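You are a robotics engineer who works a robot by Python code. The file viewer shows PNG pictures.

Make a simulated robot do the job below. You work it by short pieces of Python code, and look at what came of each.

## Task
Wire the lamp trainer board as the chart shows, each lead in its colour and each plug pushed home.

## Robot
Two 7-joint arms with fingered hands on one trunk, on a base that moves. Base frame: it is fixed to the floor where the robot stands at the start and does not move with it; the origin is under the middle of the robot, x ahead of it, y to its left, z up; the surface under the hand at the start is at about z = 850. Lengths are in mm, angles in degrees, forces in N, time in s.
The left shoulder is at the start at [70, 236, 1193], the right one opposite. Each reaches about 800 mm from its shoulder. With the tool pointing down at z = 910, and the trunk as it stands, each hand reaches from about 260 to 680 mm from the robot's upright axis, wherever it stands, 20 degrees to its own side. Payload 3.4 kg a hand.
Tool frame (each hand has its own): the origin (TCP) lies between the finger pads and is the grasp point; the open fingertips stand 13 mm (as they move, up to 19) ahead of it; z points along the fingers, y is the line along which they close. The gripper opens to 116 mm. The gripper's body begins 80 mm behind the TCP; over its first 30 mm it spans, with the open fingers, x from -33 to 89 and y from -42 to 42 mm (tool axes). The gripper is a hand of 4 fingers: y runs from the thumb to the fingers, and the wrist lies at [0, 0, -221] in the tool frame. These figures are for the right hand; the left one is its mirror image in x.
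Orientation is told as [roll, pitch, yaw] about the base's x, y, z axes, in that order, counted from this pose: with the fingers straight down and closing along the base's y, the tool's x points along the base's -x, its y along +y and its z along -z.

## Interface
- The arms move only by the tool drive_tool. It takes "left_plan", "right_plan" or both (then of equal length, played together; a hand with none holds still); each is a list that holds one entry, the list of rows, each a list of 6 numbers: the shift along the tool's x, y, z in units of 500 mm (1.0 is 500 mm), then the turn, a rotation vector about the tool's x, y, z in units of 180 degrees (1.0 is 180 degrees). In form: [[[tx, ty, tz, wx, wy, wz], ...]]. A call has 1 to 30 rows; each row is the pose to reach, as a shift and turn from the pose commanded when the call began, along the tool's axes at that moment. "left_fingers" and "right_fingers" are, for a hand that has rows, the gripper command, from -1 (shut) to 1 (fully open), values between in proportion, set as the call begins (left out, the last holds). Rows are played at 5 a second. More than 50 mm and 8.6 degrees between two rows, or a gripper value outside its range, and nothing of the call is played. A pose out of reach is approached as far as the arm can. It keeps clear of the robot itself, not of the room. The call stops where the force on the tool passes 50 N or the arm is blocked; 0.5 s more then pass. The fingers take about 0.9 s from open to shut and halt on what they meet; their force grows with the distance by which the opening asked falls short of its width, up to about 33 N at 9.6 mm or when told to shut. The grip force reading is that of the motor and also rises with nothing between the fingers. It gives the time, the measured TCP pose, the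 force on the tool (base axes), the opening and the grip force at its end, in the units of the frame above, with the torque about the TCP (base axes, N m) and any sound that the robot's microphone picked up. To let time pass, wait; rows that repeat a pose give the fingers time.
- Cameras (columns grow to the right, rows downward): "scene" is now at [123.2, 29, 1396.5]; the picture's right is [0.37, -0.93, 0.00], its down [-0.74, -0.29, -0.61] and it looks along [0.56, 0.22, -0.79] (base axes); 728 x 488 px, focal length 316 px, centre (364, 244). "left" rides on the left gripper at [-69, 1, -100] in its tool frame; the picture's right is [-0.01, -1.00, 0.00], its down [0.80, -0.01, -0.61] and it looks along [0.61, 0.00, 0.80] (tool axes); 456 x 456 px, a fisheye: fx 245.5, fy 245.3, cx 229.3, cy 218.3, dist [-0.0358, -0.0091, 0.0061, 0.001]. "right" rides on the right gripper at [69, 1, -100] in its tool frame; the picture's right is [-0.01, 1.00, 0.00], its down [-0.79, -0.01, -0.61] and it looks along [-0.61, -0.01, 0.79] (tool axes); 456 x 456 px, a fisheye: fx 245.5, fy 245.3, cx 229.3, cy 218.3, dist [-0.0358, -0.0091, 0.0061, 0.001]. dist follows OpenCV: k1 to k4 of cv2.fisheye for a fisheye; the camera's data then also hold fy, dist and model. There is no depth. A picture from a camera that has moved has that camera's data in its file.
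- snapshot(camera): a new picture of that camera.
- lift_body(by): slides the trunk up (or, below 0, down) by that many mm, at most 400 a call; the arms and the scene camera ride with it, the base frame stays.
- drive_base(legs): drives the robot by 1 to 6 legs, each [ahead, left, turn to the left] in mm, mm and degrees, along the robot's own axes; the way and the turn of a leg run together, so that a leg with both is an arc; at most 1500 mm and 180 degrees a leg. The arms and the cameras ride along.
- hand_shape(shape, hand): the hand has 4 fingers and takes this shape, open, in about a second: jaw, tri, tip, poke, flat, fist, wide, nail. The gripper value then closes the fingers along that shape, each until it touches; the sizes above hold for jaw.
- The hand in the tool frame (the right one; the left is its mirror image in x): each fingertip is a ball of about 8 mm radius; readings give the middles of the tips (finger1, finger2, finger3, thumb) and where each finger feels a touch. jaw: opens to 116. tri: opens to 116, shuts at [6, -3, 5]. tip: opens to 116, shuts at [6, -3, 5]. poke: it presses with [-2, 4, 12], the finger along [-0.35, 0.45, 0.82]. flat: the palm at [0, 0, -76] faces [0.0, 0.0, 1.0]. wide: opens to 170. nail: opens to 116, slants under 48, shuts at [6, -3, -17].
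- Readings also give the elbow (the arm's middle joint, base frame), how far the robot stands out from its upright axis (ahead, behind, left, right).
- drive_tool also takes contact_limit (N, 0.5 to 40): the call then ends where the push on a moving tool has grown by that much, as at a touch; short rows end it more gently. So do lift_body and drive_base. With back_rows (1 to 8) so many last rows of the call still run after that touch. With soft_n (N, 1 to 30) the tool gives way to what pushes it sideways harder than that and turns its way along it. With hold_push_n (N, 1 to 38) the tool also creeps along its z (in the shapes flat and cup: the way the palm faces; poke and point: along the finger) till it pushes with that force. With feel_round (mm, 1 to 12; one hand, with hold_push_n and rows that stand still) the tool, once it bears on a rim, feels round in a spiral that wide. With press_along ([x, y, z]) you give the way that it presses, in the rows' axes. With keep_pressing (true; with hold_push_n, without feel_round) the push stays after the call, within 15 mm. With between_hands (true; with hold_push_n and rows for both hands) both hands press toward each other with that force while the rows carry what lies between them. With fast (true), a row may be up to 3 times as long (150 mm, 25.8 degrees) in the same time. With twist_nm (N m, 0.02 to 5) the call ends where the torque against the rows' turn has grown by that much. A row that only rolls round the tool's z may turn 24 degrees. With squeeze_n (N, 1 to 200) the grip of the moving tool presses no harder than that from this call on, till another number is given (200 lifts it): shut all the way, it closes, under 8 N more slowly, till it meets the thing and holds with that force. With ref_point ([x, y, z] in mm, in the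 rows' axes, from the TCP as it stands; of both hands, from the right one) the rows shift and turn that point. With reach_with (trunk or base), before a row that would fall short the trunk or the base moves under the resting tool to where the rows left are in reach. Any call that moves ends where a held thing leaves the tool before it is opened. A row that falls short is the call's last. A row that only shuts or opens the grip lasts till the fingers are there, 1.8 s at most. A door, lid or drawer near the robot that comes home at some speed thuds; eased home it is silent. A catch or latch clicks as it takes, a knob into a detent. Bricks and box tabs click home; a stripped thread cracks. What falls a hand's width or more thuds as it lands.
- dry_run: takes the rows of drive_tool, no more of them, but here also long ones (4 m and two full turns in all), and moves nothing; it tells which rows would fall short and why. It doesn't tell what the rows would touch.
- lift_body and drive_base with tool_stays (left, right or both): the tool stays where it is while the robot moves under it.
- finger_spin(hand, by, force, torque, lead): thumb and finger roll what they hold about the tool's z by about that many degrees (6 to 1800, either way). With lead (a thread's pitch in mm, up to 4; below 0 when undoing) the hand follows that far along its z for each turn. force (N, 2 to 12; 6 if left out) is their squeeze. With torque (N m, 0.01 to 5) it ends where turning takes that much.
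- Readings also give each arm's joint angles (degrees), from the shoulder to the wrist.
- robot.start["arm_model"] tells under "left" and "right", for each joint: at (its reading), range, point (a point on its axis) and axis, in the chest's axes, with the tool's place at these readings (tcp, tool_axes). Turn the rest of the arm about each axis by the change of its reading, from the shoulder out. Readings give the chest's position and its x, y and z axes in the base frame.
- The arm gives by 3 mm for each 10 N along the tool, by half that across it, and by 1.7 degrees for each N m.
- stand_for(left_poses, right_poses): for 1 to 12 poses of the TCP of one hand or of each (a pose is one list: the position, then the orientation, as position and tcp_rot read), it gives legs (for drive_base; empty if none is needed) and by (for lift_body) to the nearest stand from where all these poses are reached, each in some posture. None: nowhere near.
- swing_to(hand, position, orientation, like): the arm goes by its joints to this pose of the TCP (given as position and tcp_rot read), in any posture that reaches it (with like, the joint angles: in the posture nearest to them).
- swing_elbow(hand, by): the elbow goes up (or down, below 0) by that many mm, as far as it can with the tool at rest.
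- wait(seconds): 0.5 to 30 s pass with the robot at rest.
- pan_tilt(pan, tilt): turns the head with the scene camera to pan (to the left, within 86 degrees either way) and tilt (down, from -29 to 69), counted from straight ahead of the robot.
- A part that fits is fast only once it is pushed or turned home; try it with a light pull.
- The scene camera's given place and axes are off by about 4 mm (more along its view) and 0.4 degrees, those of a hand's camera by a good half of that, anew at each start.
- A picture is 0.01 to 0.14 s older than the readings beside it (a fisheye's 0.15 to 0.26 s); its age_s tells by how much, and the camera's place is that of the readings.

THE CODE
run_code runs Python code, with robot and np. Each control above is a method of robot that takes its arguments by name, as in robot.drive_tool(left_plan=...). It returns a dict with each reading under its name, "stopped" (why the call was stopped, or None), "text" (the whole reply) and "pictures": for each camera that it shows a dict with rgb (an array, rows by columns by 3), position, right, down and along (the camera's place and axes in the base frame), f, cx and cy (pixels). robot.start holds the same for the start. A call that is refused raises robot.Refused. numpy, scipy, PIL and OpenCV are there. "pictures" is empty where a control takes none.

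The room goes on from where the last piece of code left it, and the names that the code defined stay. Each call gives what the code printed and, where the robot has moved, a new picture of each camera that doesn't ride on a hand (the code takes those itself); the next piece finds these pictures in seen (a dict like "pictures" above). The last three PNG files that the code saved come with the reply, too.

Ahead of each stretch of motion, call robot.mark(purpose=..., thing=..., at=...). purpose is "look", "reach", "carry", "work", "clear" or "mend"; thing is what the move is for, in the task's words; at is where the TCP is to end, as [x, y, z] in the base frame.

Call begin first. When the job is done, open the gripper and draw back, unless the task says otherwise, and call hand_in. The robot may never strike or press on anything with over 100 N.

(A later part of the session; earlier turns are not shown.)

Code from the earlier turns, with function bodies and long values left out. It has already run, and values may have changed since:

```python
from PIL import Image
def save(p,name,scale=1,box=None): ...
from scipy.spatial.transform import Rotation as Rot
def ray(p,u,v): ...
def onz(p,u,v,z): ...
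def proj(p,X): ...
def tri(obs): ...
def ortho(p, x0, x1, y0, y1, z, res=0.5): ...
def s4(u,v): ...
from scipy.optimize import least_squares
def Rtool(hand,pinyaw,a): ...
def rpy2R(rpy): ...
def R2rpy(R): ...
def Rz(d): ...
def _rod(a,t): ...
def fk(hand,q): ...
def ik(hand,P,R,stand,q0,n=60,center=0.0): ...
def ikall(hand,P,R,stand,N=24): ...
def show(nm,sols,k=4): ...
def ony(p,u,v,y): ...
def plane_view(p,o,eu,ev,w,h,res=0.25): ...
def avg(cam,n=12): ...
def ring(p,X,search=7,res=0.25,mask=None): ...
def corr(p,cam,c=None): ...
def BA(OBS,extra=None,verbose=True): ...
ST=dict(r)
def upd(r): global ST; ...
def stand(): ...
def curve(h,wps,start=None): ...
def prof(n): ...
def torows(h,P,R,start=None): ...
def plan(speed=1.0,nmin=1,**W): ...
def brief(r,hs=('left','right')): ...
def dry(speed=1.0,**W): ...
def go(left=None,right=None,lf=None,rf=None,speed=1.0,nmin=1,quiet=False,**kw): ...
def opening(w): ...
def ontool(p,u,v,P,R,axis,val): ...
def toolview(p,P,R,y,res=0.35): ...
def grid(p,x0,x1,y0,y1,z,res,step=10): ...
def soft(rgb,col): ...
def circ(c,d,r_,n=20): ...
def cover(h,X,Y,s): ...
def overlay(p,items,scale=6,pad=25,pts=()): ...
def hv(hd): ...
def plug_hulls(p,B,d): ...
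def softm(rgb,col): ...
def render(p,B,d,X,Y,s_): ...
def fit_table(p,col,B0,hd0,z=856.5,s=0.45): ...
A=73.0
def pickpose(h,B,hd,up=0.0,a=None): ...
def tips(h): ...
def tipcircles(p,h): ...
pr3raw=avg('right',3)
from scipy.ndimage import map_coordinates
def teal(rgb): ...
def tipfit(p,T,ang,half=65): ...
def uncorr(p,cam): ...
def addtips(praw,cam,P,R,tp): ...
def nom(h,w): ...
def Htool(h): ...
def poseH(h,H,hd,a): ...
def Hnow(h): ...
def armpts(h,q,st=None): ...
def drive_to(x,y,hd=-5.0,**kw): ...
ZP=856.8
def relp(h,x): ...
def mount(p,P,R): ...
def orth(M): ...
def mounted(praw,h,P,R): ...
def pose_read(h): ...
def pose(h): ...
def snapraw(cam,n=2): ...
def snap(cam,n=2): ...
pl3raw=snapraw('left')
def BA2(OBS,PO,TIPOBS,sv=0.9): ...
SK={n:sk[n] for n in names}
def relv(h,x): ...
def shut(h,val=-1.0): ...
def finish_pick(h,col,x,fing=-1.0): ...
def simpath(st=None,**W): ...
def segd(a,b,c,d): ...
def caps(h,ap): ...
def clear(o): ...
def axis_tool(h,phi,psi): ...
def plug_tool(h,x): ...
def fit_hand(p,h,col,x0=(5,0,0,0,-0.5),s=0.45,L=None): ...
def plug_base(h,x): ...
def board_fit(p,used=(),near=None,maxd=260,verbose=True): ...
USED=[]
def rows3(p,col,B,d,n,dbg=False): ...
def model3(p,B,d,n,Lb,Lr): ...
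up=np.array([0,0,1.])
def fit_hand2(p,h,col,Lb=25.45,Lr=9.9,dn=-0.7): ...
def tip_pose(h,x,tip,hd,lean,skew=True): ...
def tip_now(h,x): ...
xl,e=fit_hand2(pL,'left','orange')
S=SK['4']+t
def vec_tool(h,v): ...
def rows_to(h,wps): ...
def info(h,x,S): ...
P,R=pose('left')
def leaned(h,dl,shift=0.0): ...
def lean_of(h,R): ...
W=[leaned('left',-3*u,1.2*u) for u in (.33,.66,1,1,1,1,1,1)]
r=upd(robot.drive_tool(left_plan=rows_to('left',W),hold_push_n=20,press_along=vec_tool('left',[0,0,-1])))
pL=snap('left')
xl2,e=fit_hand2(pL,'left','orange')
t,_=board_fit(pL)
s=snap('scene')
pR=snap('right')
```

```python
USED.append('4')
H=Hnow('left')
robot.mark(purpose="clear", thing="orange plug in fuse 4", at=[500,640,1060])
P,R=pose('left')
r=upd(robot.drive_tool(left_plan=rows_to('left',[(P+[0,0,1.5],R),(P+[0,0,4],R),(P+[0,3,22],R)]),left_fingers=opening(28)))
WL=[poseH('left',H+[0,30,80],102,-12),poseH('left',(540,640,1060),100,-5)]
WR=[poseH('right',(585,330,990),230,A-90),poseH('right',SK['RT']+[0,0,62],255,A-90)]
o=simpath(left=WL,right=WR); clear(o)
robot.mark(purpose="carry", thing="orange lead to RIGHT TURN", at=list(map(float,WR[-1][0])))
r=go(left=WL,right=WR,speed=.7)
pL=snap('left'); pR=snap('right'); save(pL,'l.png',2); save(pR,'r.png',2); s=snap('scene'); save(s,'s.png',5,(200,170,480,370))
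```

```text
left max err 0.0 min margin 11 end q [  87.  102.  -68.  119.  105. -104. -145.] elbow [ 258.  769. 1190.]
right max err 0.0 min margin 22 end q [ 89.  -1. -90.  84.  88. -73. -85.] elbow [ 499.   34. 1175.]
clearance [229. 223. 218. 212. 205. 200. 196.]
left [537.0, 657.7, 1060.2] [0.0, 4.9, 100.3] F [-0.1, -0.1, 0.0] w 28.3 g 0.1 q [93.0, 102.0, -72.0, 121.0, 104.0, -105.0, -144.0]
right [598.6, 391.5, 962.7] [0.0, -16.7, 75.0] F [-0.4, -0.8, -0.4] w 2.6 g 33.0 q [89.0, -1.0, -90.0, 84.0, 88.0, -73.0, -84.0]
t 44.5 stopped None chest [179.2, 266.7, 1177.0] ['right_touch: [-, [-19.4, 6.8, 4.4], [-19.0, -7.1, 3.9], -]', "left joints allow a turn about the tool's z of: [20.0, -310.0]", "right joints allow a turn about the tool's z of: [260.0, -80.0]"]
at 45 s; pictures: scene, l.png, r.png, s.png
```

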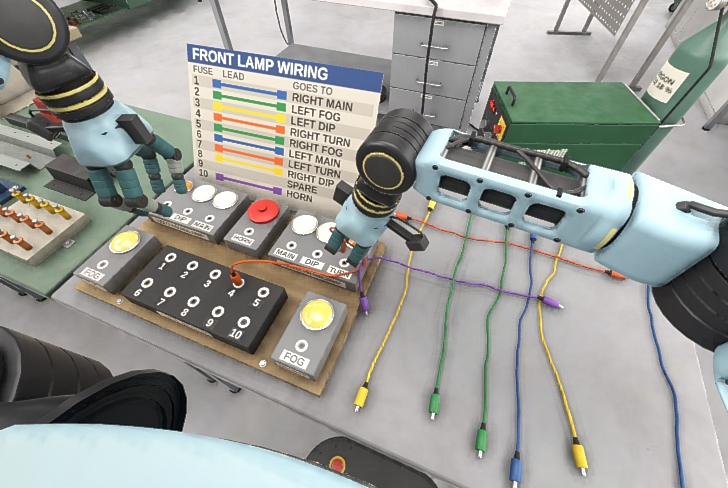

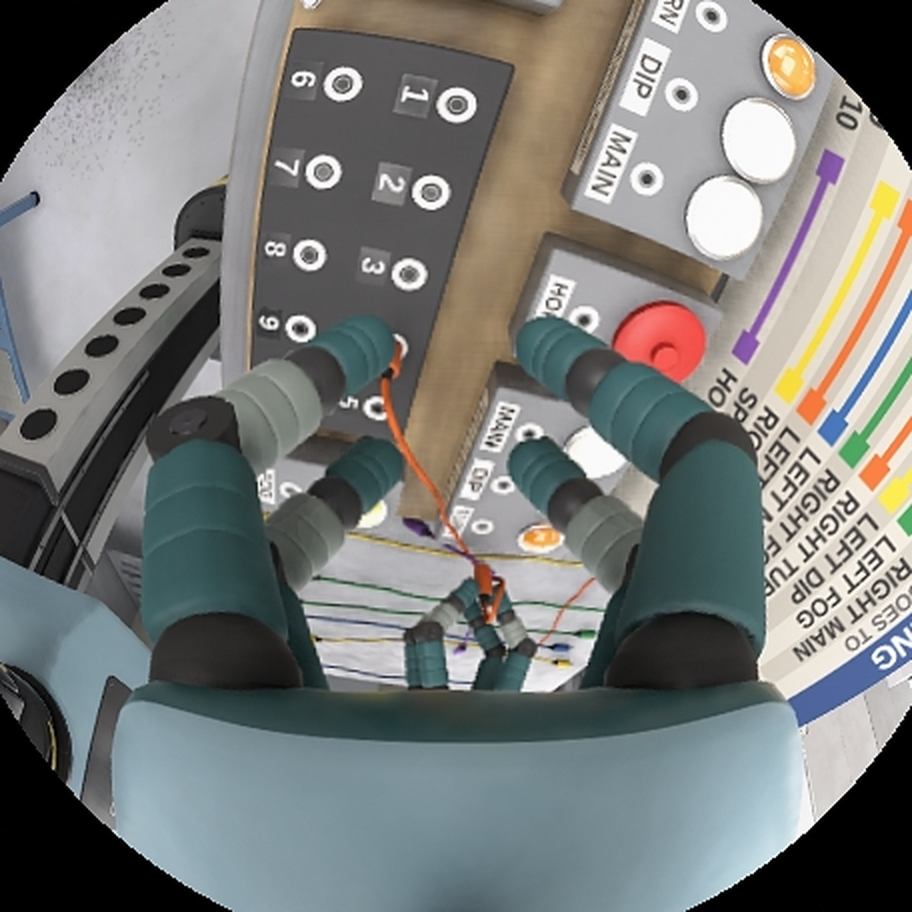

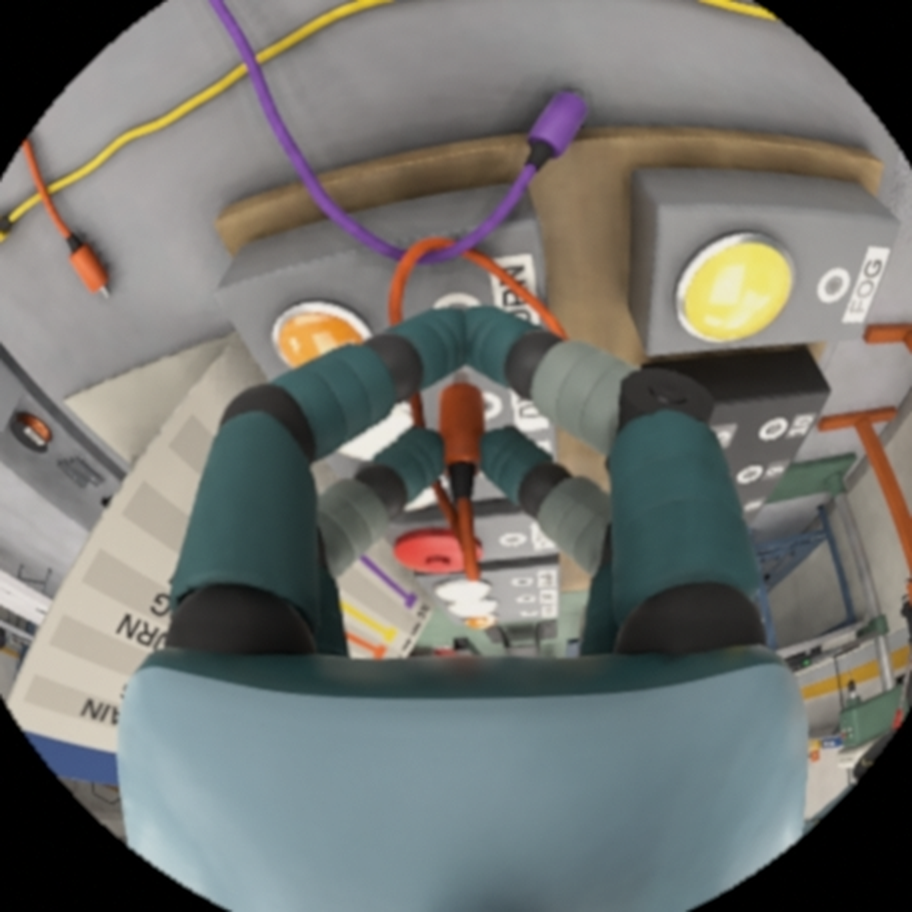

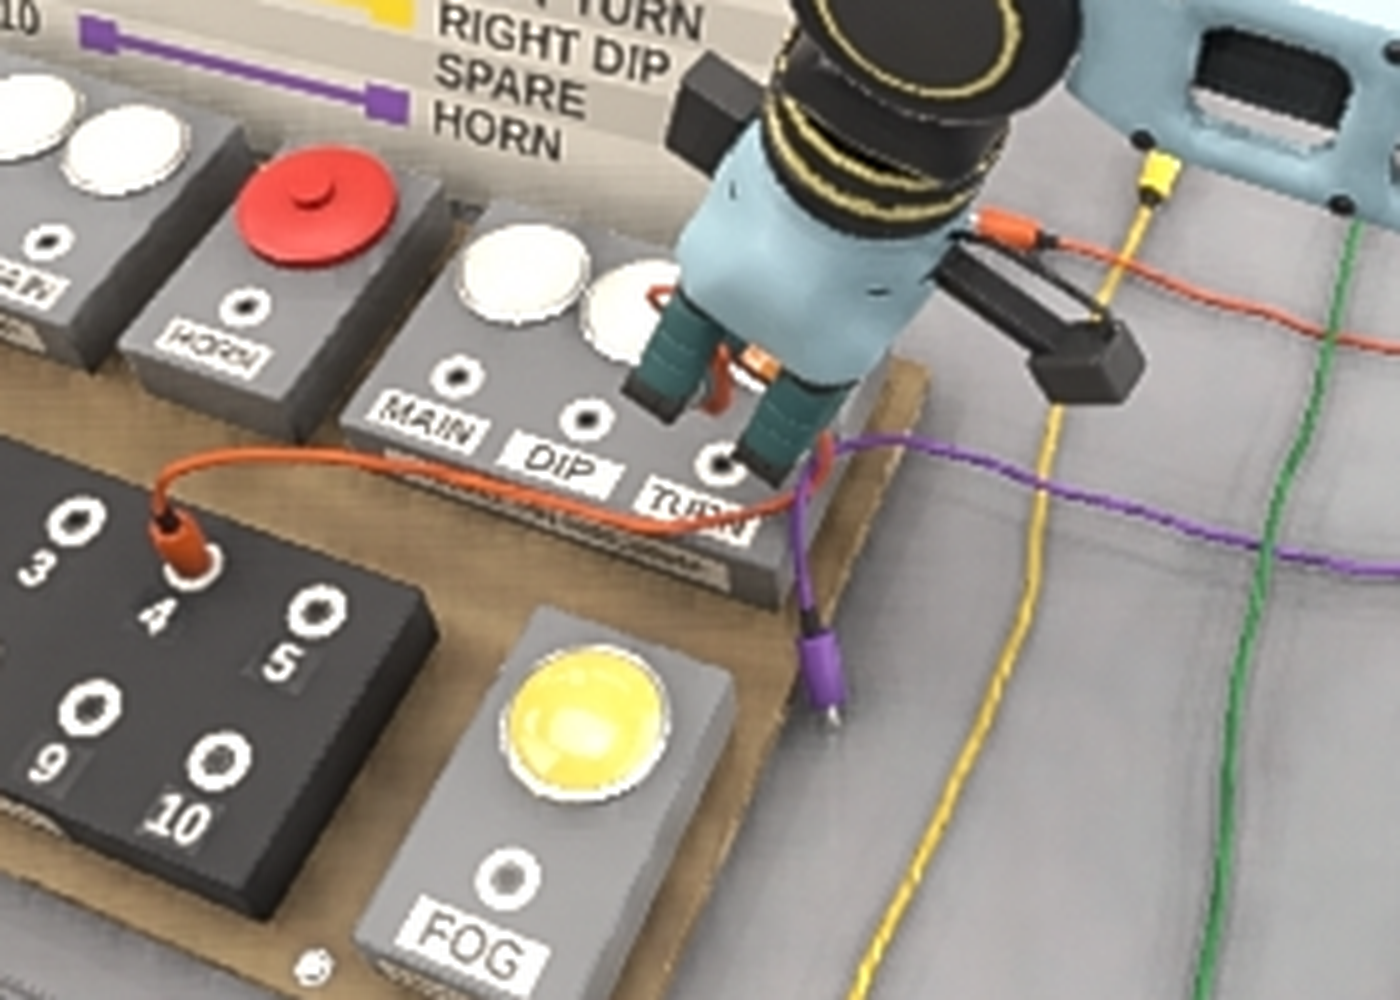

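```python
def cmask(p,col):
    m,hsv=soft(p['rgb'],col); return ((m>0.35)&(hsv[...,2]>0.15)).astype(np.float32)
def depthhits(pa,u,v,pbs,col,zr=(850,1060)):
    zs=np.arange(zr[0],zr[1],1.0); d=ray(pa,u,v); X=pa['position']+d*((zs-pa['position'][2])/d[2])[:,None]; out=[]
    for pb in pbs:
        uv=proj(pb,X); h=map_coordinates(cmask(pb,col),[uv[:,1],uv[:,0]],order=1)>0.5
        idx=np.where(h)[0]; out.append([np.round(X[int(np.median(g))]).astype(int).tolist() for g in np.split(idx,np.where(np.diff(idx)>1)[0]+1) if len(g)])
    return out
for u,v in [(165,480),(260,453),(400,465),(500,495),(580,515),(660,529),(740,520),(790,502),(828,455),(655,295)]:
    print((u,v),depthhits(s,200+u/5-.4,170+v/5-.4,[pL,pR],'orange'))
for u,v in [(800,560),(805,480),(860,440),(950,452),(1100,497)]:
    print('P',(u,v),depthhits(s,200+u/5-.4,170+v/5-.4,[pL,pR],'purple'))
for hd in (90,110,135,150,180,300,330): 
    for st in (stand(),(172,330,-5,1177)): print(hd,st[1],[np.round(a).tolist() for a in ik('right',*poseH('right',SK['RT']+[0,0,21],hd,A-90),st,[85,-10,-95,80,70,-80,180-hd],center=.1)[:3]])
```

```text
(165, 480) [[[516, 570, 947]], []]
(260, 453) [[[530, 541, 954]], []]
(400, 465) [[[547, 502, 940]], []]
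(500, 495) [[[555, 473, 921]], []]
(580, 515) [[[562, 448, 909]], []]
(660, 529) [[[569, 421, 901]], [[573, 423, 895], [502, 386, 1022]]]
(740, 520) [[[583, 396, 898]], [[609, 407, 852], [592, 400, 882], [515, 368, 1015]]]
(790, 502) [[[593, 381, 901]], [[531, 359, 1004], [524, 357, 1015]]]
(828, 455) [[[607, 371, 915]], [[607, 370, 916], [574, 361, 966], [559, 356, 989], [532, 348, 1030]]]
(655, 295) [[[647, 449, 931], [642, 447, 938], [609, 431, 981], [600, 426, 993]], [[609, 431, 981]]]
P (800, 560) [[], [[575, 371, 894]]]
P (805, 480) [[], [[597, 376, 912]]]
P (860, 440) [[], [[629, 365, 897], [615, 361, 917], [596, 356, 946]]]
P (950, 452) [[], [[639, 332, 889], [572, 322, 987]]]
P (1100, 497) [[], [[646, 274, 872]]]
90 266.7 [[88.0, -22.0, -106.0, 34.0, 100.0, -100.0, 86.0], 212.0, 1.0]
90 330 [[66.0, -21.0, -71.0, 55.0, 50.0, -115.0, 70.0], 118.0, 0.0]
110 266.7 [[98.0, -22.0, -115.0, 47.0, 108.0, -91.0, 73.0], 239.0, 1.0]
110 330 [[71.0, -21.0, -76.0, 60.0, 54.0, -111.0, 54.0], 26.0, 2.0]
135 266.7 [[110.0, -23.0, -130.0, 58.0, 124.0, -79.0, 55.0], 101.0, 0.0]
135 330 [[91.0, -17.0, -99.0, 73.0, 80.0, -92.0, 40.0], 0.0, 6.0]
150 266.7 [[103.0, -22.0, -115.0, 68.0, 101.0, -78.0, 34.0], 57.0, 1.0]
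150 330 [[91.0, -13.0, -99.0, 81.0, 78.0, -89.0, 29.0], 0.0, 10.0]
180 266.7 [[87.0, -17.0, -96.0, 78.0, 71.0, -85.0, 1.0], 0.0, 6.0]
180 330 [[90.0, -3.0, -98.0, 93.0, 72.0, -83.0, 4.0], 0.0, 20.0]
300 266.7 [[80.0, -9.0, -85.0, 62.0, 92.0, -81.0, -146.0], 0.0, 14.0]
300 330 [[79.0, 4.0, -85.0, 76.0, 93.0, -82.0, -145.0], 0.0, 27.0]
330 266.7 [[91.0, -9.0, -109.0, 46.0, 122.0, -80.0, -171.0], 112.0, 1.0]
330 330 [[83.0, 5.0, -94.0, 62.0, 105.0, -86.0, -170.0], 101.0, 2.0]
at 45 s; pictures: none, as the robot has not moved
```

```python
xr,e=fit_hand2(pR,'right','orange'); print(xr,e); t,obs=board_fit(pR,USED)
S=SK['RT']+t
r=go(right=[tip_pose('right',xr,S+[0,0,7],210,18)],speed=.8)
pR=snap('right'); xr,e=fit_hand2(pR,'right','orange'); t,obs=board_fit(pR,USED); S=SK['RT']+t
print(xr,e,'tip-socket',tip_now('right',xr)-S,np.round(plug_base('right',xr)[1],3).tolist())
s=snap('scene'); pL=snap('left')
Image.fromarray(np.hstack([overlay(pR,[plug_base('right',xr)],pad=60,pts=[circ(S,up,10,30)]),overlay(s,[plug_base('right',xr)],pad=30,pts=[circ(S,up,10,30)])])).save('a.png')
save(pR,'r.png',2)
```

```text
[ 3.7  4.2 -0.3  0.2 -0.7] [-0.   0.1 -0.1 14. ]
board shift [ 1.7 -0.6 -0.2] [('RF', 0.93, [0.1, 0.0])]
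right [588.6, 402.2, 934.8] [0.3, -18.3, 29.8] F [0.4, 0.2, 0.2] w 2.6 g 32.8 q [91.0, -7.0, -96.0, 88.0, 75.0, -74.0, -27.0]
t 46.8 stopped None chest [179.0, 266.6, 1176.6] ['right_touch: [-, [-19.3, 7.6, 3.4], [-18.9, -6.3, 4.3], -]', "right joints allow a turn about the tool's z of: [220.0, -140.0]"]
board shift [1.8 0.4 0.1] [('5', 0.9, [0.0, -0.1])]
[ 5.8 17.7 -0.7  0.1 -0.7] [ 0.8  5.6 -6.2 14. ] tip-socket [-6.5 -2.6  8.6] [-0.241, -0.148, -0.959]
at 47 s; pictures: scene, a.png, r.png
```

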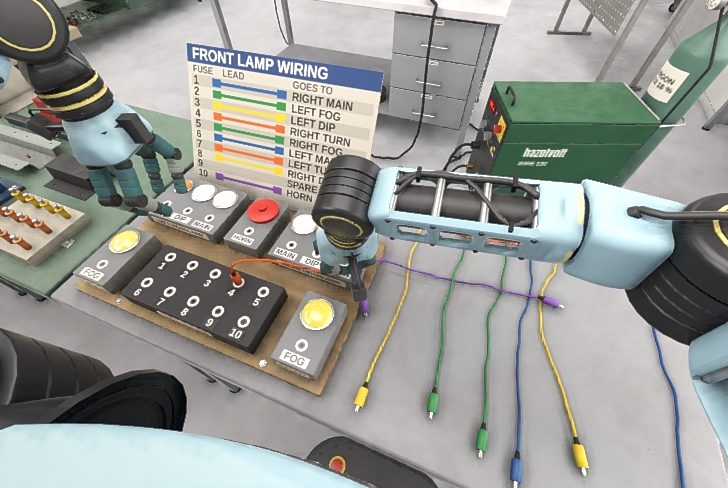

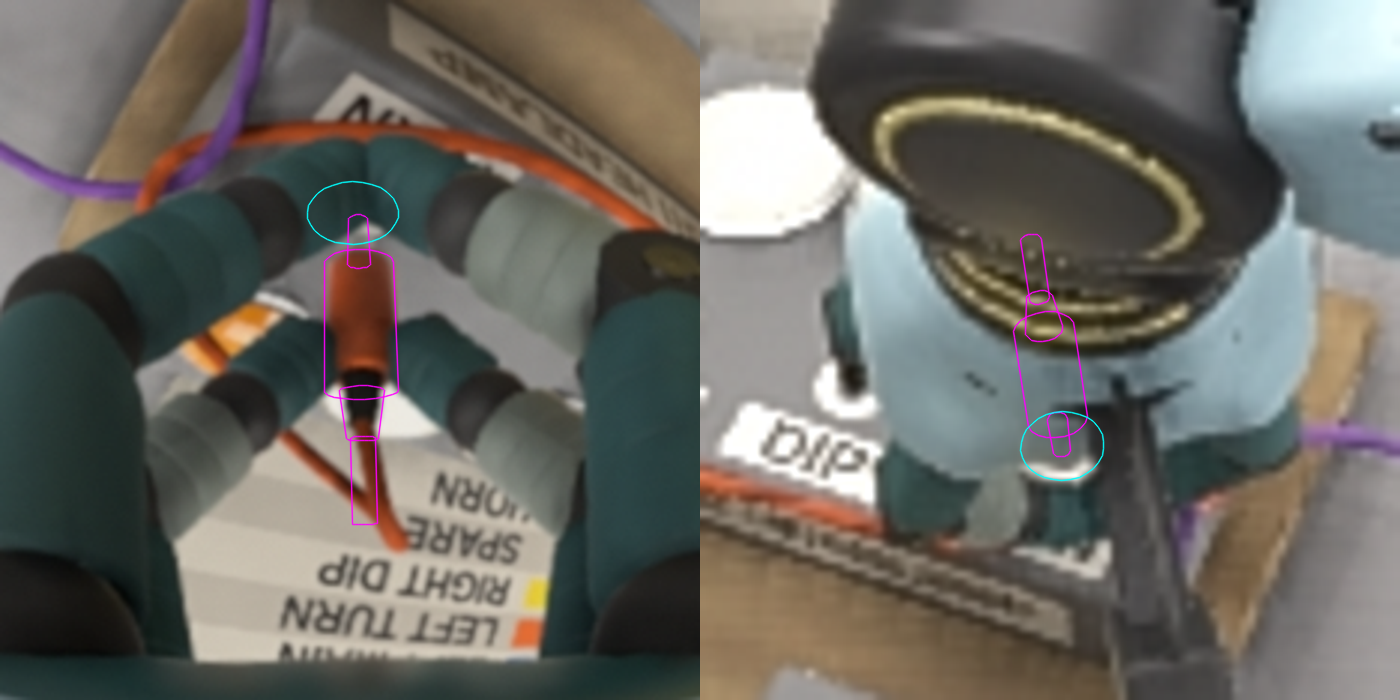

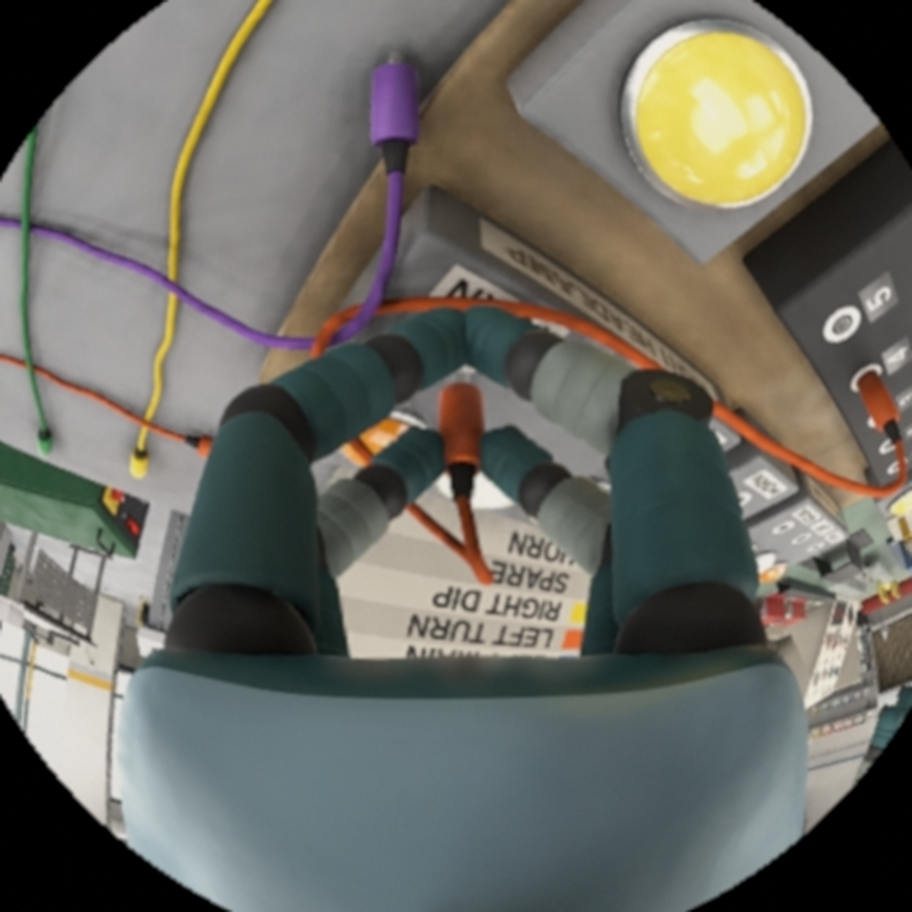

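```python
from scipy.ndimage import gaussian_filter1d
def rows3b(p,col,pred):
    a=pred[0]; e=(pred[2]-pred[0]); L=np.linalg.norm(e); e/=L; w=np.array([-e[1],e[0]])
    ts=np.arange(-12,L+12,.1); f=p['rgb'].astype(np.float32)
    pr_=np.mean([np.stack([map_coordinates(f[...,k],[(a+ts[:,None]*e+o*w)[:,1],(a+ts[:,None]*e+o*w)[:,0]],order=3) for k in range(3)],1) for o in (-1.5,-.5,.5,1.5)],0)
    c0=pr_[(ts>10)&(ts<28)].mean(0); cv=c0-c0.mean(); cv/=np.linalg.norm(cv); ch=pr_@cv
    g=gaussian_filter1d(ch,10,order=1); out=[]
    for q,sg,win in zip(pred,(1,-1,1),(6,5,5)):
        t0=(q-a)@e; k=np.where(np.abs(ts-t0)<win)[0]; i=k[np.argmax(sg*g[k])]
        kk=np.arange(i-22,i+23); ww=np.clip(sg*g[kk]-0.4*sg*g[i],0,None); out.append((ts[kk]*ww).sum()/ww.sum())
    return a+np.array(out)[:,None]*e,e
for praw,cam,x_ in ((pl3raw,'left',(846.7,231.2,3)),(pr3raw,'right',(433.8,236.9,181))):
    q=corr(praw,cam); x_,e=fit_table(q,'orange',x_[:2],x_[2],z=ZP); B=np.r_[x_[:2],ZP]; d=hv(x_[2])
    m,e=rows3b(q,'orange',model3(q,B,d,up,25.5,9.9))
    o=least_squares(lambda y:(model3(q,B+y[0]*d,d,up,y[1],y[2])-m)@e,[0,26,9]); print(cam,np.round(o.x,2).tolist())
def fit_hand2(p,h,col,x0=(4.5,3,0,0,-0.7),Lb=25.45,Lr=9.9):
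    x=np.array(x0,float); P,R=pose(h)
    def mk(x): B,d=plug_tool(h,x); return P+R@B,R@d,R@axis_tool(h,x[1],x[2])[1]
    for it in range(2):
        m,e=rows3b(p,col,model3(p,*mk(x),Lb,Lr))
        def f(y): z=x.copy(); z[:2]=y; return (model3(p,*mk(z),Lb,Lr)-m)@e
        o=least_squares(f,x[:2]); x[:2]=o.x
        rgb=p['rgb'].astype(float); uc=int(round(m[0,0])); us=np.arange(uc-17,uc+18)
        c0=rgb[int(m[0,1])+8:int(m[0,1])+20,uc-4:uc+5].mean((0,1)); cv=c0-c0.mean(); cv/=np.linalg.norm(cv)
        rows=np.arange(int(m[0,1])+7,int(m[0,1])+19); cs=[]
        mm,hsv=soft(p['rgb'][rows][:,us],col)
        for a in mm:
            a=np.clip(a/np.median(a[11:24]),0,1); cs.append((a*us).sum()/a.sum() if abs(a.sum()-22)<5 else np.nan)
        cs=np.array(cs); k=np.isfinite(cs)
        g=rgb.mean(2); vr=int(round((m[1,1]+m[2,1])/2)); u1=int(round((m[1,0]+m[2,0])/2)); a=g[vr-2:vr+3,u1-11:u1+12].mean(0)
        a=np.clip((np.percentile(a,30)+12-a)/12,0,1); ur=(a*np.arange(u1-11,u1+12)).sum()/a.sum()
        def f2(y):
            z=x.copy(); z[2:4]=y; B,d,n=mk(z); uv=proj(p,B+np.linspace(-10,30,9)[:,None]*d)[::-1]
            U=lambda v:np.interp(v,uv[:,1],uv[:,0])
            return np.r_[(U(rows[k])-cs[k])/1.0,(U(vr)-ur)/.7,y[0]/2,y[1]/2]
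        x[2:4]=least_squares(f2,[0,0]).x
    return x,np.r_[o.fun,k.sum()]
xr,e=fit_hand2(pR,'right','orange'); print(xr,e,'tip-socket',tip_now('right',xr)-S,np.round(plug_base('right',xr)[1],3).tolist())
print([onz(pR,u/2,v/2,902.3) for u,v in [(420,303),(462,305),(520,311),(570,323)]])
P,R=tip_pose('right',xr,S-[0,0,9.5],210,18); print('O lands',P+R@[19,4.5,3.4],P+R@[19,-4.5,3.4])
Image.fromarray(np.hstack([overlay(pR,[plug_base('right',xr)],pad=15,pts=[circ(S,up,10,30)]),overlay(pL,[plug_base('right',xr)],pad=15,pts=[circ(S,up,10,30)])])).save('a.png')
```

```text
left [-0.06, 25.3, 9.96]
right [-0.1, 25.31, 10.17]
[ 3.6  2.1 -0.9  0.3 -0.7] [ 0.1 -0.4  0.3 12. ] tip-socket [0.3 1.5 5.4] [-0.007, -0.017, -1.0]
[array([586.8, 388.6, 902.3]), array([581.7, 399.6, 902.3]), array([575.3, 415.5, 902.3]), array([571.3, 431.4, 902.3])]
O lands [570.7 395.5 911.4] [575.2 387.7 911.2]
at 47 s; pictures: a.png
```

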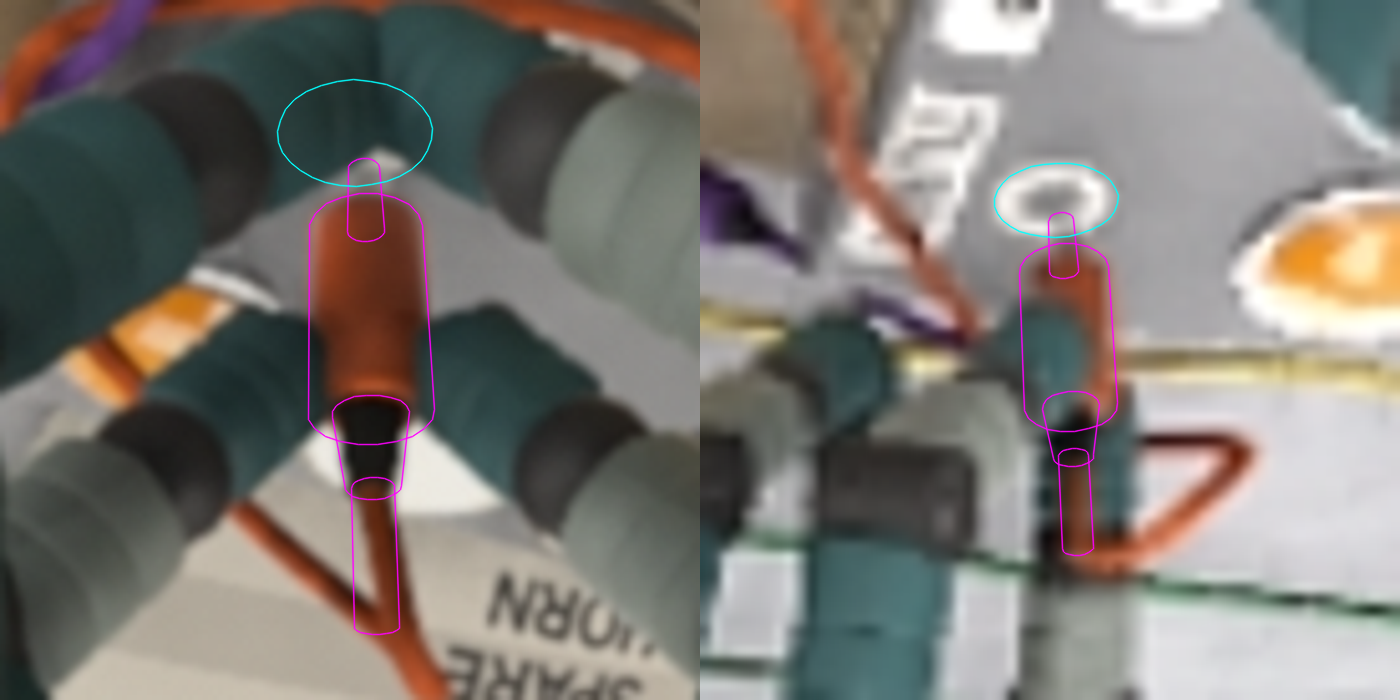

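```python
def heard(r): return [l for l in r['text'].split('\n') if 'heard' in l]
def insert(h,col,x,S,hd,lean=None,push=20,n=7):
    lean=lean if lean is not None else float(np.clip(17+0.6*x[1],15,19))
    W=[tip_pose(h,x,S+[0,0,z],hd,lean) for z in (2.0,-0.5,-3,-5.5)]
    r=upd(robot.drive_tool(**{h+'_plan':rows_to(h,W)},contact_limit=7)); p=snap(h); d=tip_now(h,x)-S
    print('enter',np.round(d,1),ST[h+'_wrist_force'],bool(r['stopped']),heard(r),ST.get(h+'_touch'))
    ok=False
    if d[2]<-2.2:
        r=upd(robot.drive_tool(**{h+'_plan':[[[0]*6]*n]},hold_push_n=push,press_along=vec_tool(h,[0,0,-1])))
        p=snap(h); x2,e=fit_hand2(p,h,col,x); ok=any('snap' in l for l in heard(r))
        print('push',np.round(tip_now(h,x2)-S,1),x2,ST[h+'_wrist_force'],r['stopped'],heard(r),ST.get(h+'_touch')); x=x2
    Image.fromarray(overlay(p,[plug_base(h,x)],pad=25,pts=[circ(S,up,10,30)])).save('a.png')
    return ok
robot.mark(purpose="work", thing="orange plug into RIGHT TURN", at=list(map(float,tip_pose('right',xr,S-[0,0,10],210,18)[0])))
ok=insert('right','orange',xr,S,210)
```

```text
enter [-0.  -1.8 -2.1] [-0.6, 1.6, 4.8] False [] [None, [-19.5, 6.7, 3.9], [-19.4, -7.0, 4.0], None]
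at 48 s; pictures: scene, a.png
```

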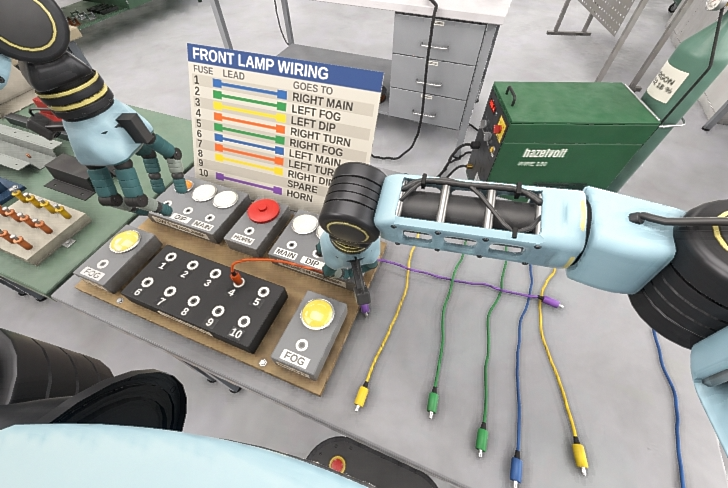

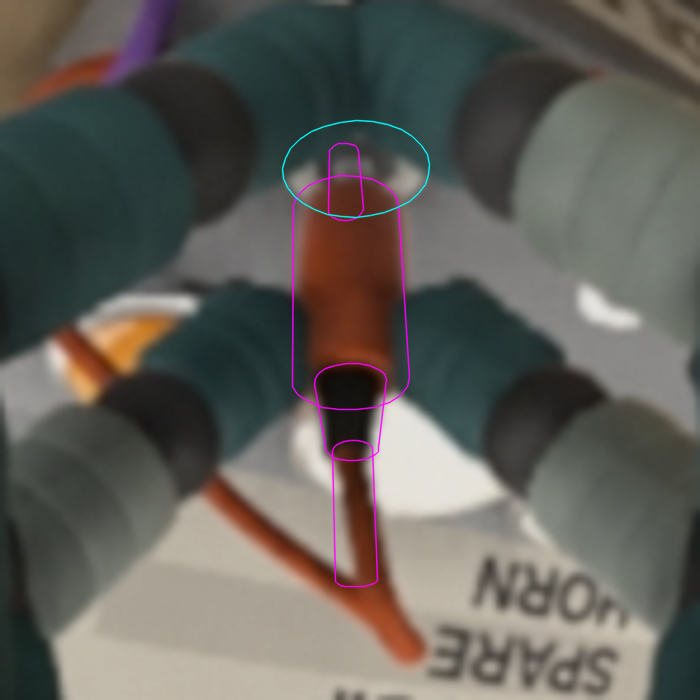

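```python
def push_home(h,col,x,S,push=20,n=7,shift=(0,0,0),dl=0.0):
    P,R=leaned(h,dl); W=[(P+np.array(shift),R)]*n
    r=upd(robot.drive_tool(**{h+'_plan':rows_to(h,W)},hold_push_n=push,press_along=vec_tool(h,[0,0,-1])))
    p=snap(h); x2,e=fit_hand2(p,h,col,x); ok=any('snap' in l for l in heard(r))
    print('push',np.round(tip_now(h,x2)-S,1),x2,ST[h+'_wrist_force'],r['stopped'],heard(r),ST.get(h+'_touch'))
    Image.fromarray(overlay(p,[plug_base(h,x2)],pad=25,pts=[circ(S,up,10,30)])).save('a.png'); return ok
ok=push_home('right','orange',xr,S,shift=(-.3,1.0,0))
```

```text
push [-0.4  0.2 -9.7] [ 4.3  2.4  0.   0.2 -0.7] [-1.6, 0.5, 18.1] None ['heard: snap'] [None, [-19.0, 7.4, 3.7], [-19.4, -6.5, 4.7], None]
at 50 s; pictures: scene, a.png
```

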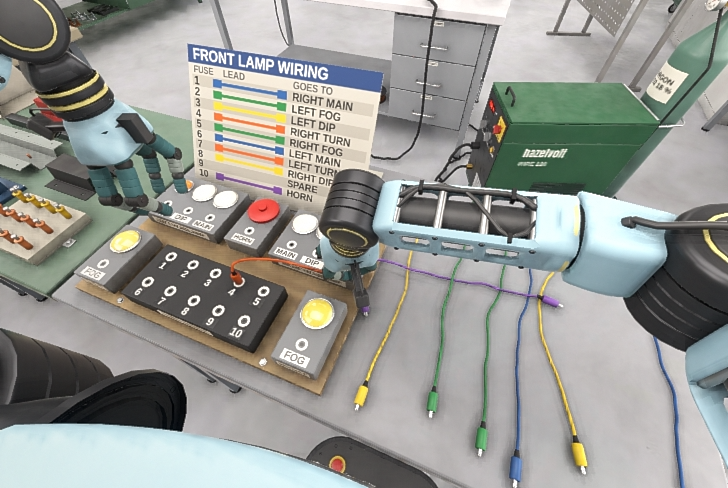

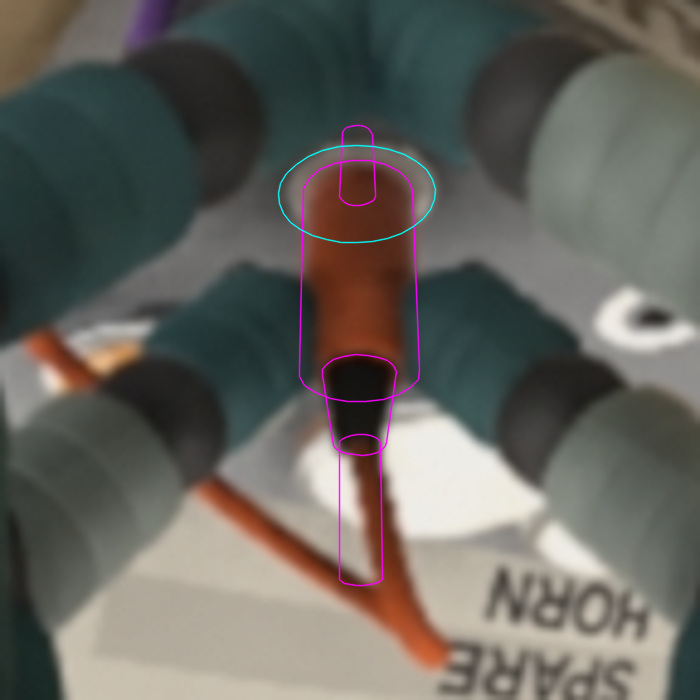

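```python
USED.append('RT')
def release(h,w=28):
    P,R=pose(h)
    return upd(robot.drive_tool(**{h+'_plan':rows_to(h,[(P+[0,0,1.5],R),(P+[0,0,4],R),(P+[0,0,22],R)]),h+'_fingers':opening(w)}))
H=Hnow('right')
WR=[poseH('right',H+[-10,-5,90],210,-12),poseH('right',(640,170,1010),180,5)]
robot.mark(purpose="clear", thing="orange plug in RIGHT TURN", at=list(map(float,WR[-1][0])))
release('right'); r=go(right=WR,speed=.9)
pR=snap('right',4); s=snap('scene',4); save(pR,'r.png',3)
Image.fromarray(ortho(pR,540,900,-60,400,853,.35)).save('a.png'); Image.fromarray(ortho(s,380,900,-180,460,855,.5)).save('b.png')
```

```text
right [622.6, 172.8, 1020.4] [-0.1, 5.0, 0.1] F [1.1, 0.4, -0.5] w 28.0 g 0.0 q [95.0, 24.0, -84.0, 92.0, 99.0, -100.0, -26.0]
t 53.7 stopped None chest [179.7, 266.4, 1175.4] ["right joints allow a turn about the tool's z of: [200.0, -140.0]"]
at 54 s; pictures: scene, r.png, a.png, b.png
```

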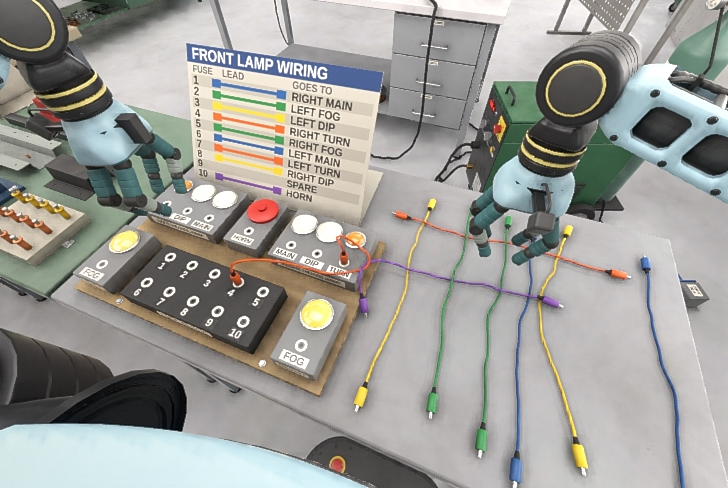

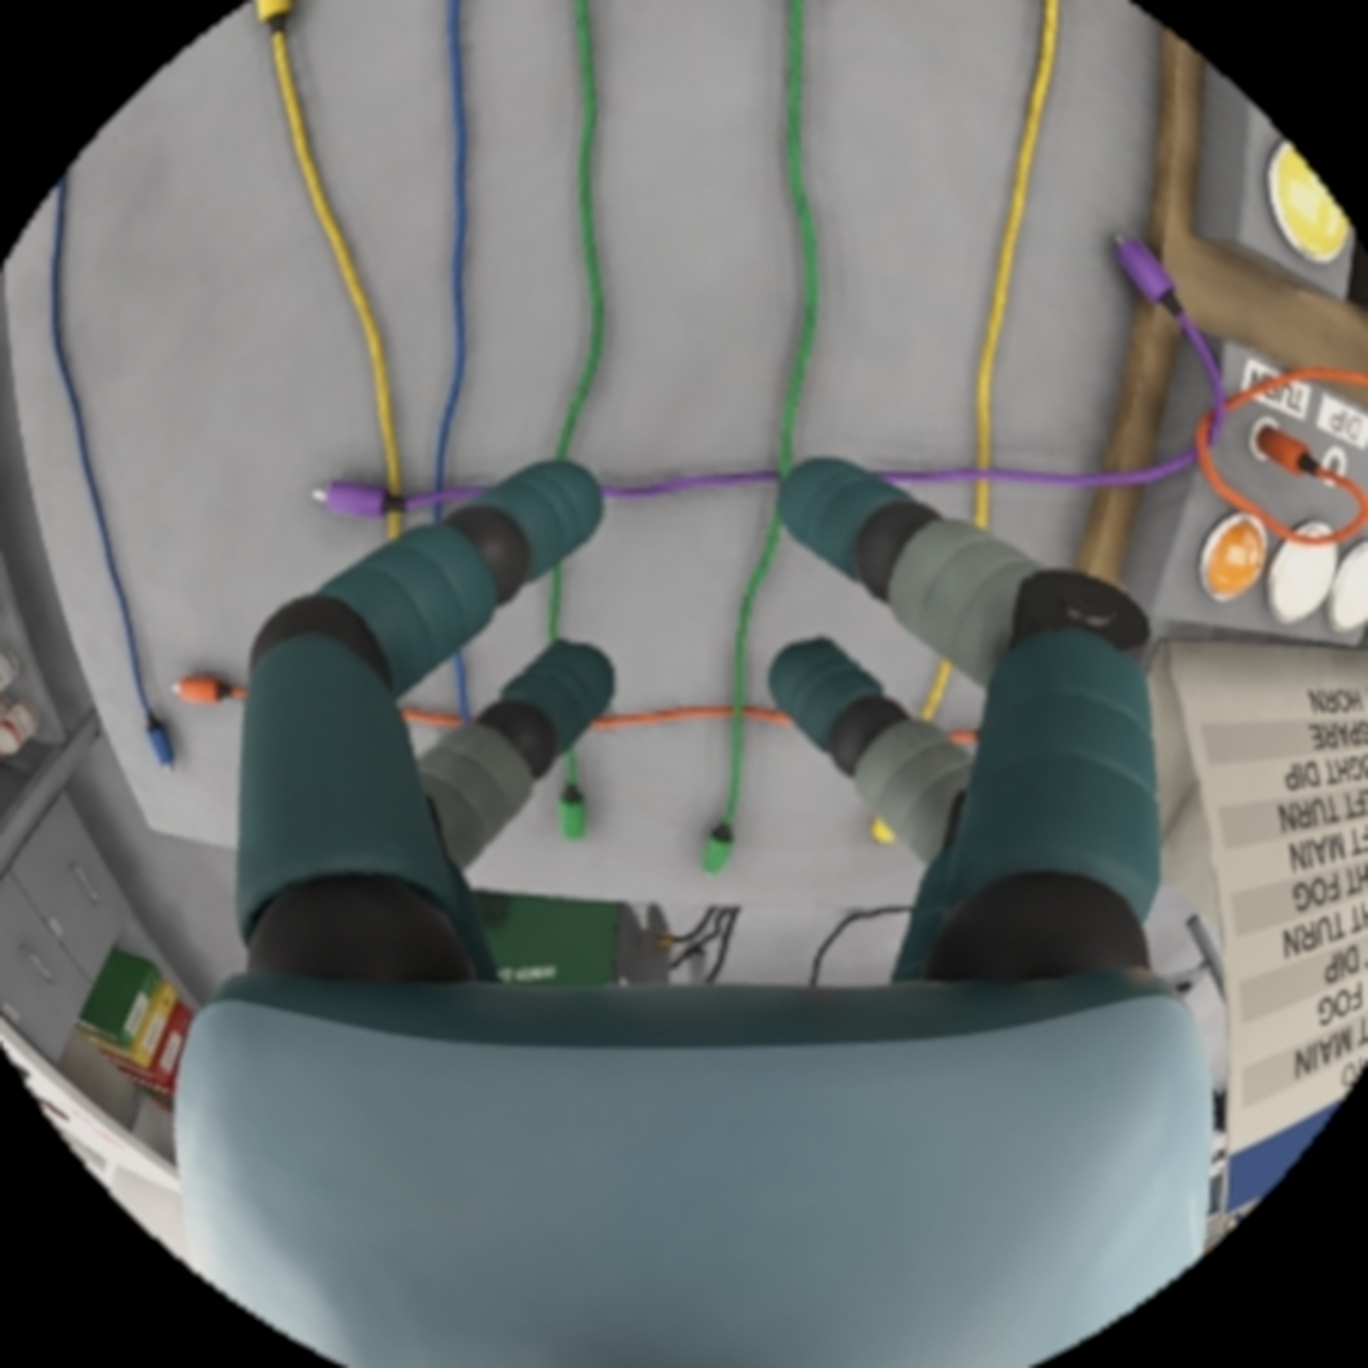

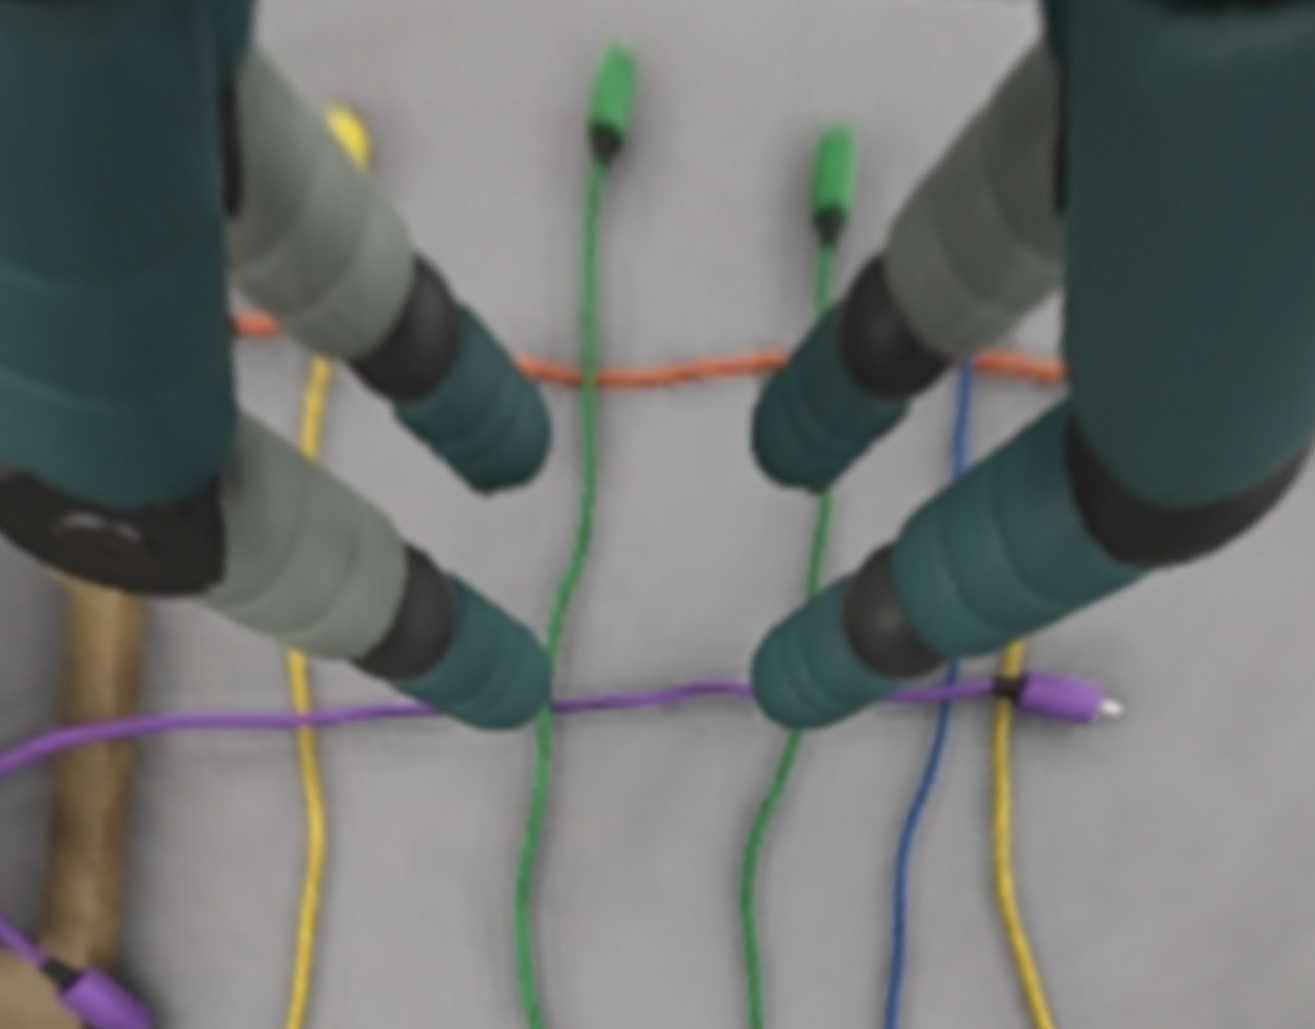

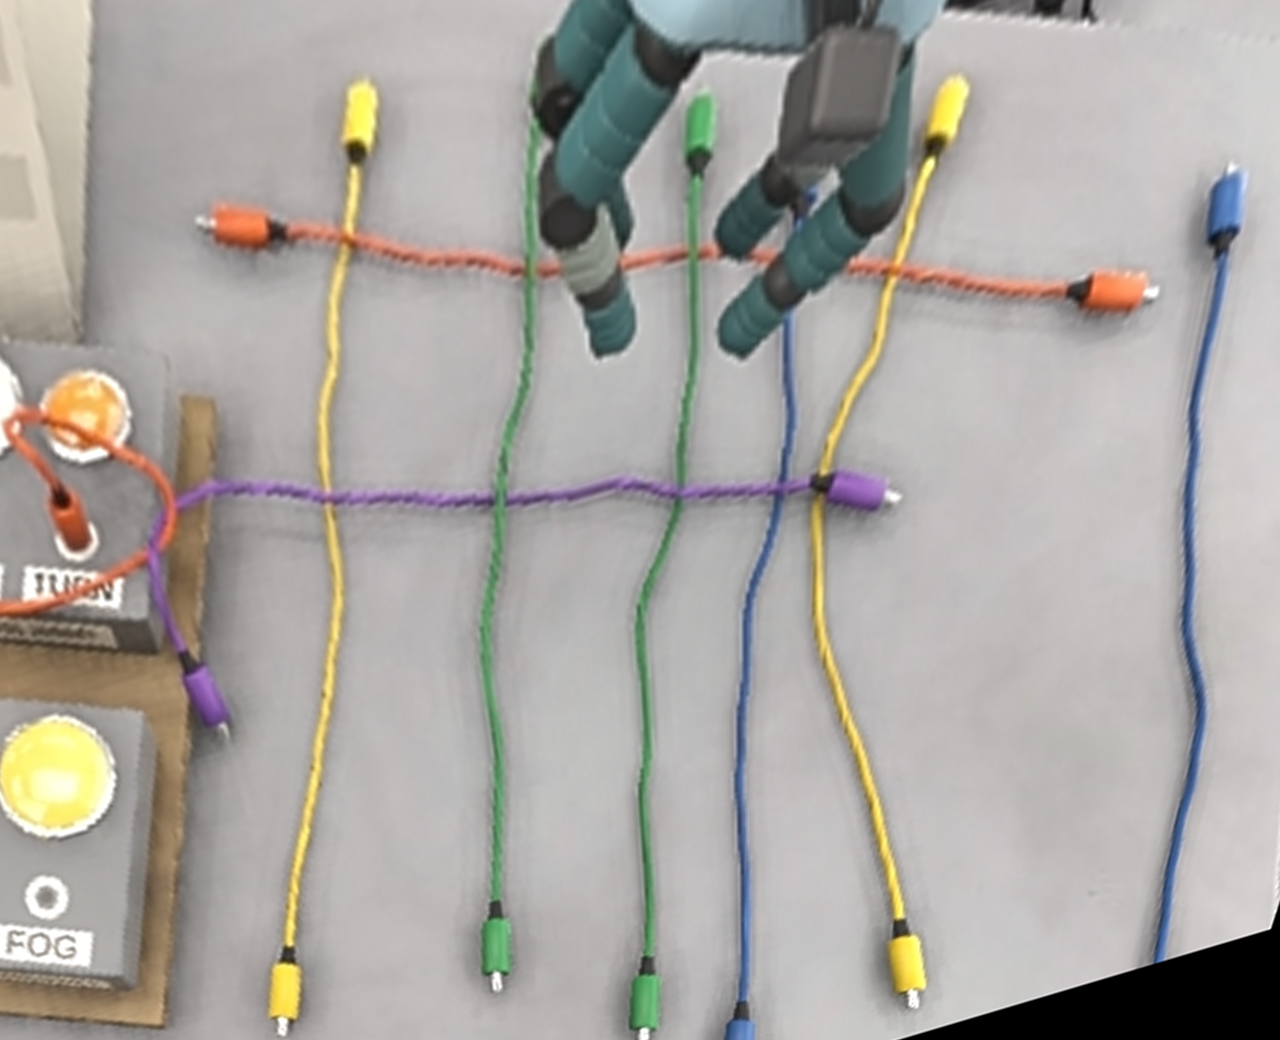

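```python
xn,e=fit_table(s,'green',(441,211),180,z=ZP); print(xn,e)
xf,e=fit_table(pR,'green',(853,186),-10,z=ZP); print(xf,e)
Image.fromarray(np.hstack([overlay(s,[(np.r_[xn[:2],ZP],hv(xn[2]))],pad=10),overlay(pR,[(np.r_[xf[:2],ZP],hv(xf[2]))],pad=10)])).save('a.png')
print(stand())
print(ik('left',*pickpose('left',xf[:2],xf[2]),stand(),[75,0,-120,60,10,-65,-150],center=.1))
print(ik('right',*pickpose('right',xn[:2],xn[2]),stand(),[60,3,-92,69,117,-100,-22],center=.1))
WR=[pickpose('right',xn[:2],xn[2],70,60),pickpose('right',xn[:2],xn[2],22)]
WL=[poseH('left',(650,520,1070),70,15),poseH('left',(730,370,1060),30,50)]
o=simpath(left=WL,right=WR); clear(o)
```

```text
[439.5 212.5 180.8] 0.06642645195292668
[846.8 188.3 -11.1] 0.10933872054939509
(174.2, 266.4, np.float64(-4.996791854740622), 1175.4)
(array([  77.5,    2.9, -119.1,   65. ,   -0.2,  -55.1, -152.4]), np.float64(9.436116222269629e-08), np.float64(19.601595017617086), array([ 530.3,  460.3, 1103.3]))
(array([  64.6,    8.3,  -97.7,   65.7,  131.2, -113.2,  -31.1]), np.float64(2.476951687202954e-07), np.float64(1.8368949642229921), array([ 470.9,   -8.5, 1054.5]))
left max err 0.0 min margin 2 end q [ 118.   27. -112.  108.   65.  -94. -157.] elbow [ 506.  575. 1287.]
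right max err 0.0 min margin 2 end q [  68.   10.  -98.   70.  135. -113.  -29.] elbow [ 476.  -16. 1068.]
clearance [364. 323. 288. 255. 220. 187. 158. 134. 115. 102. 100. 106. 110.]
at 54 s; pictures: a.png
```

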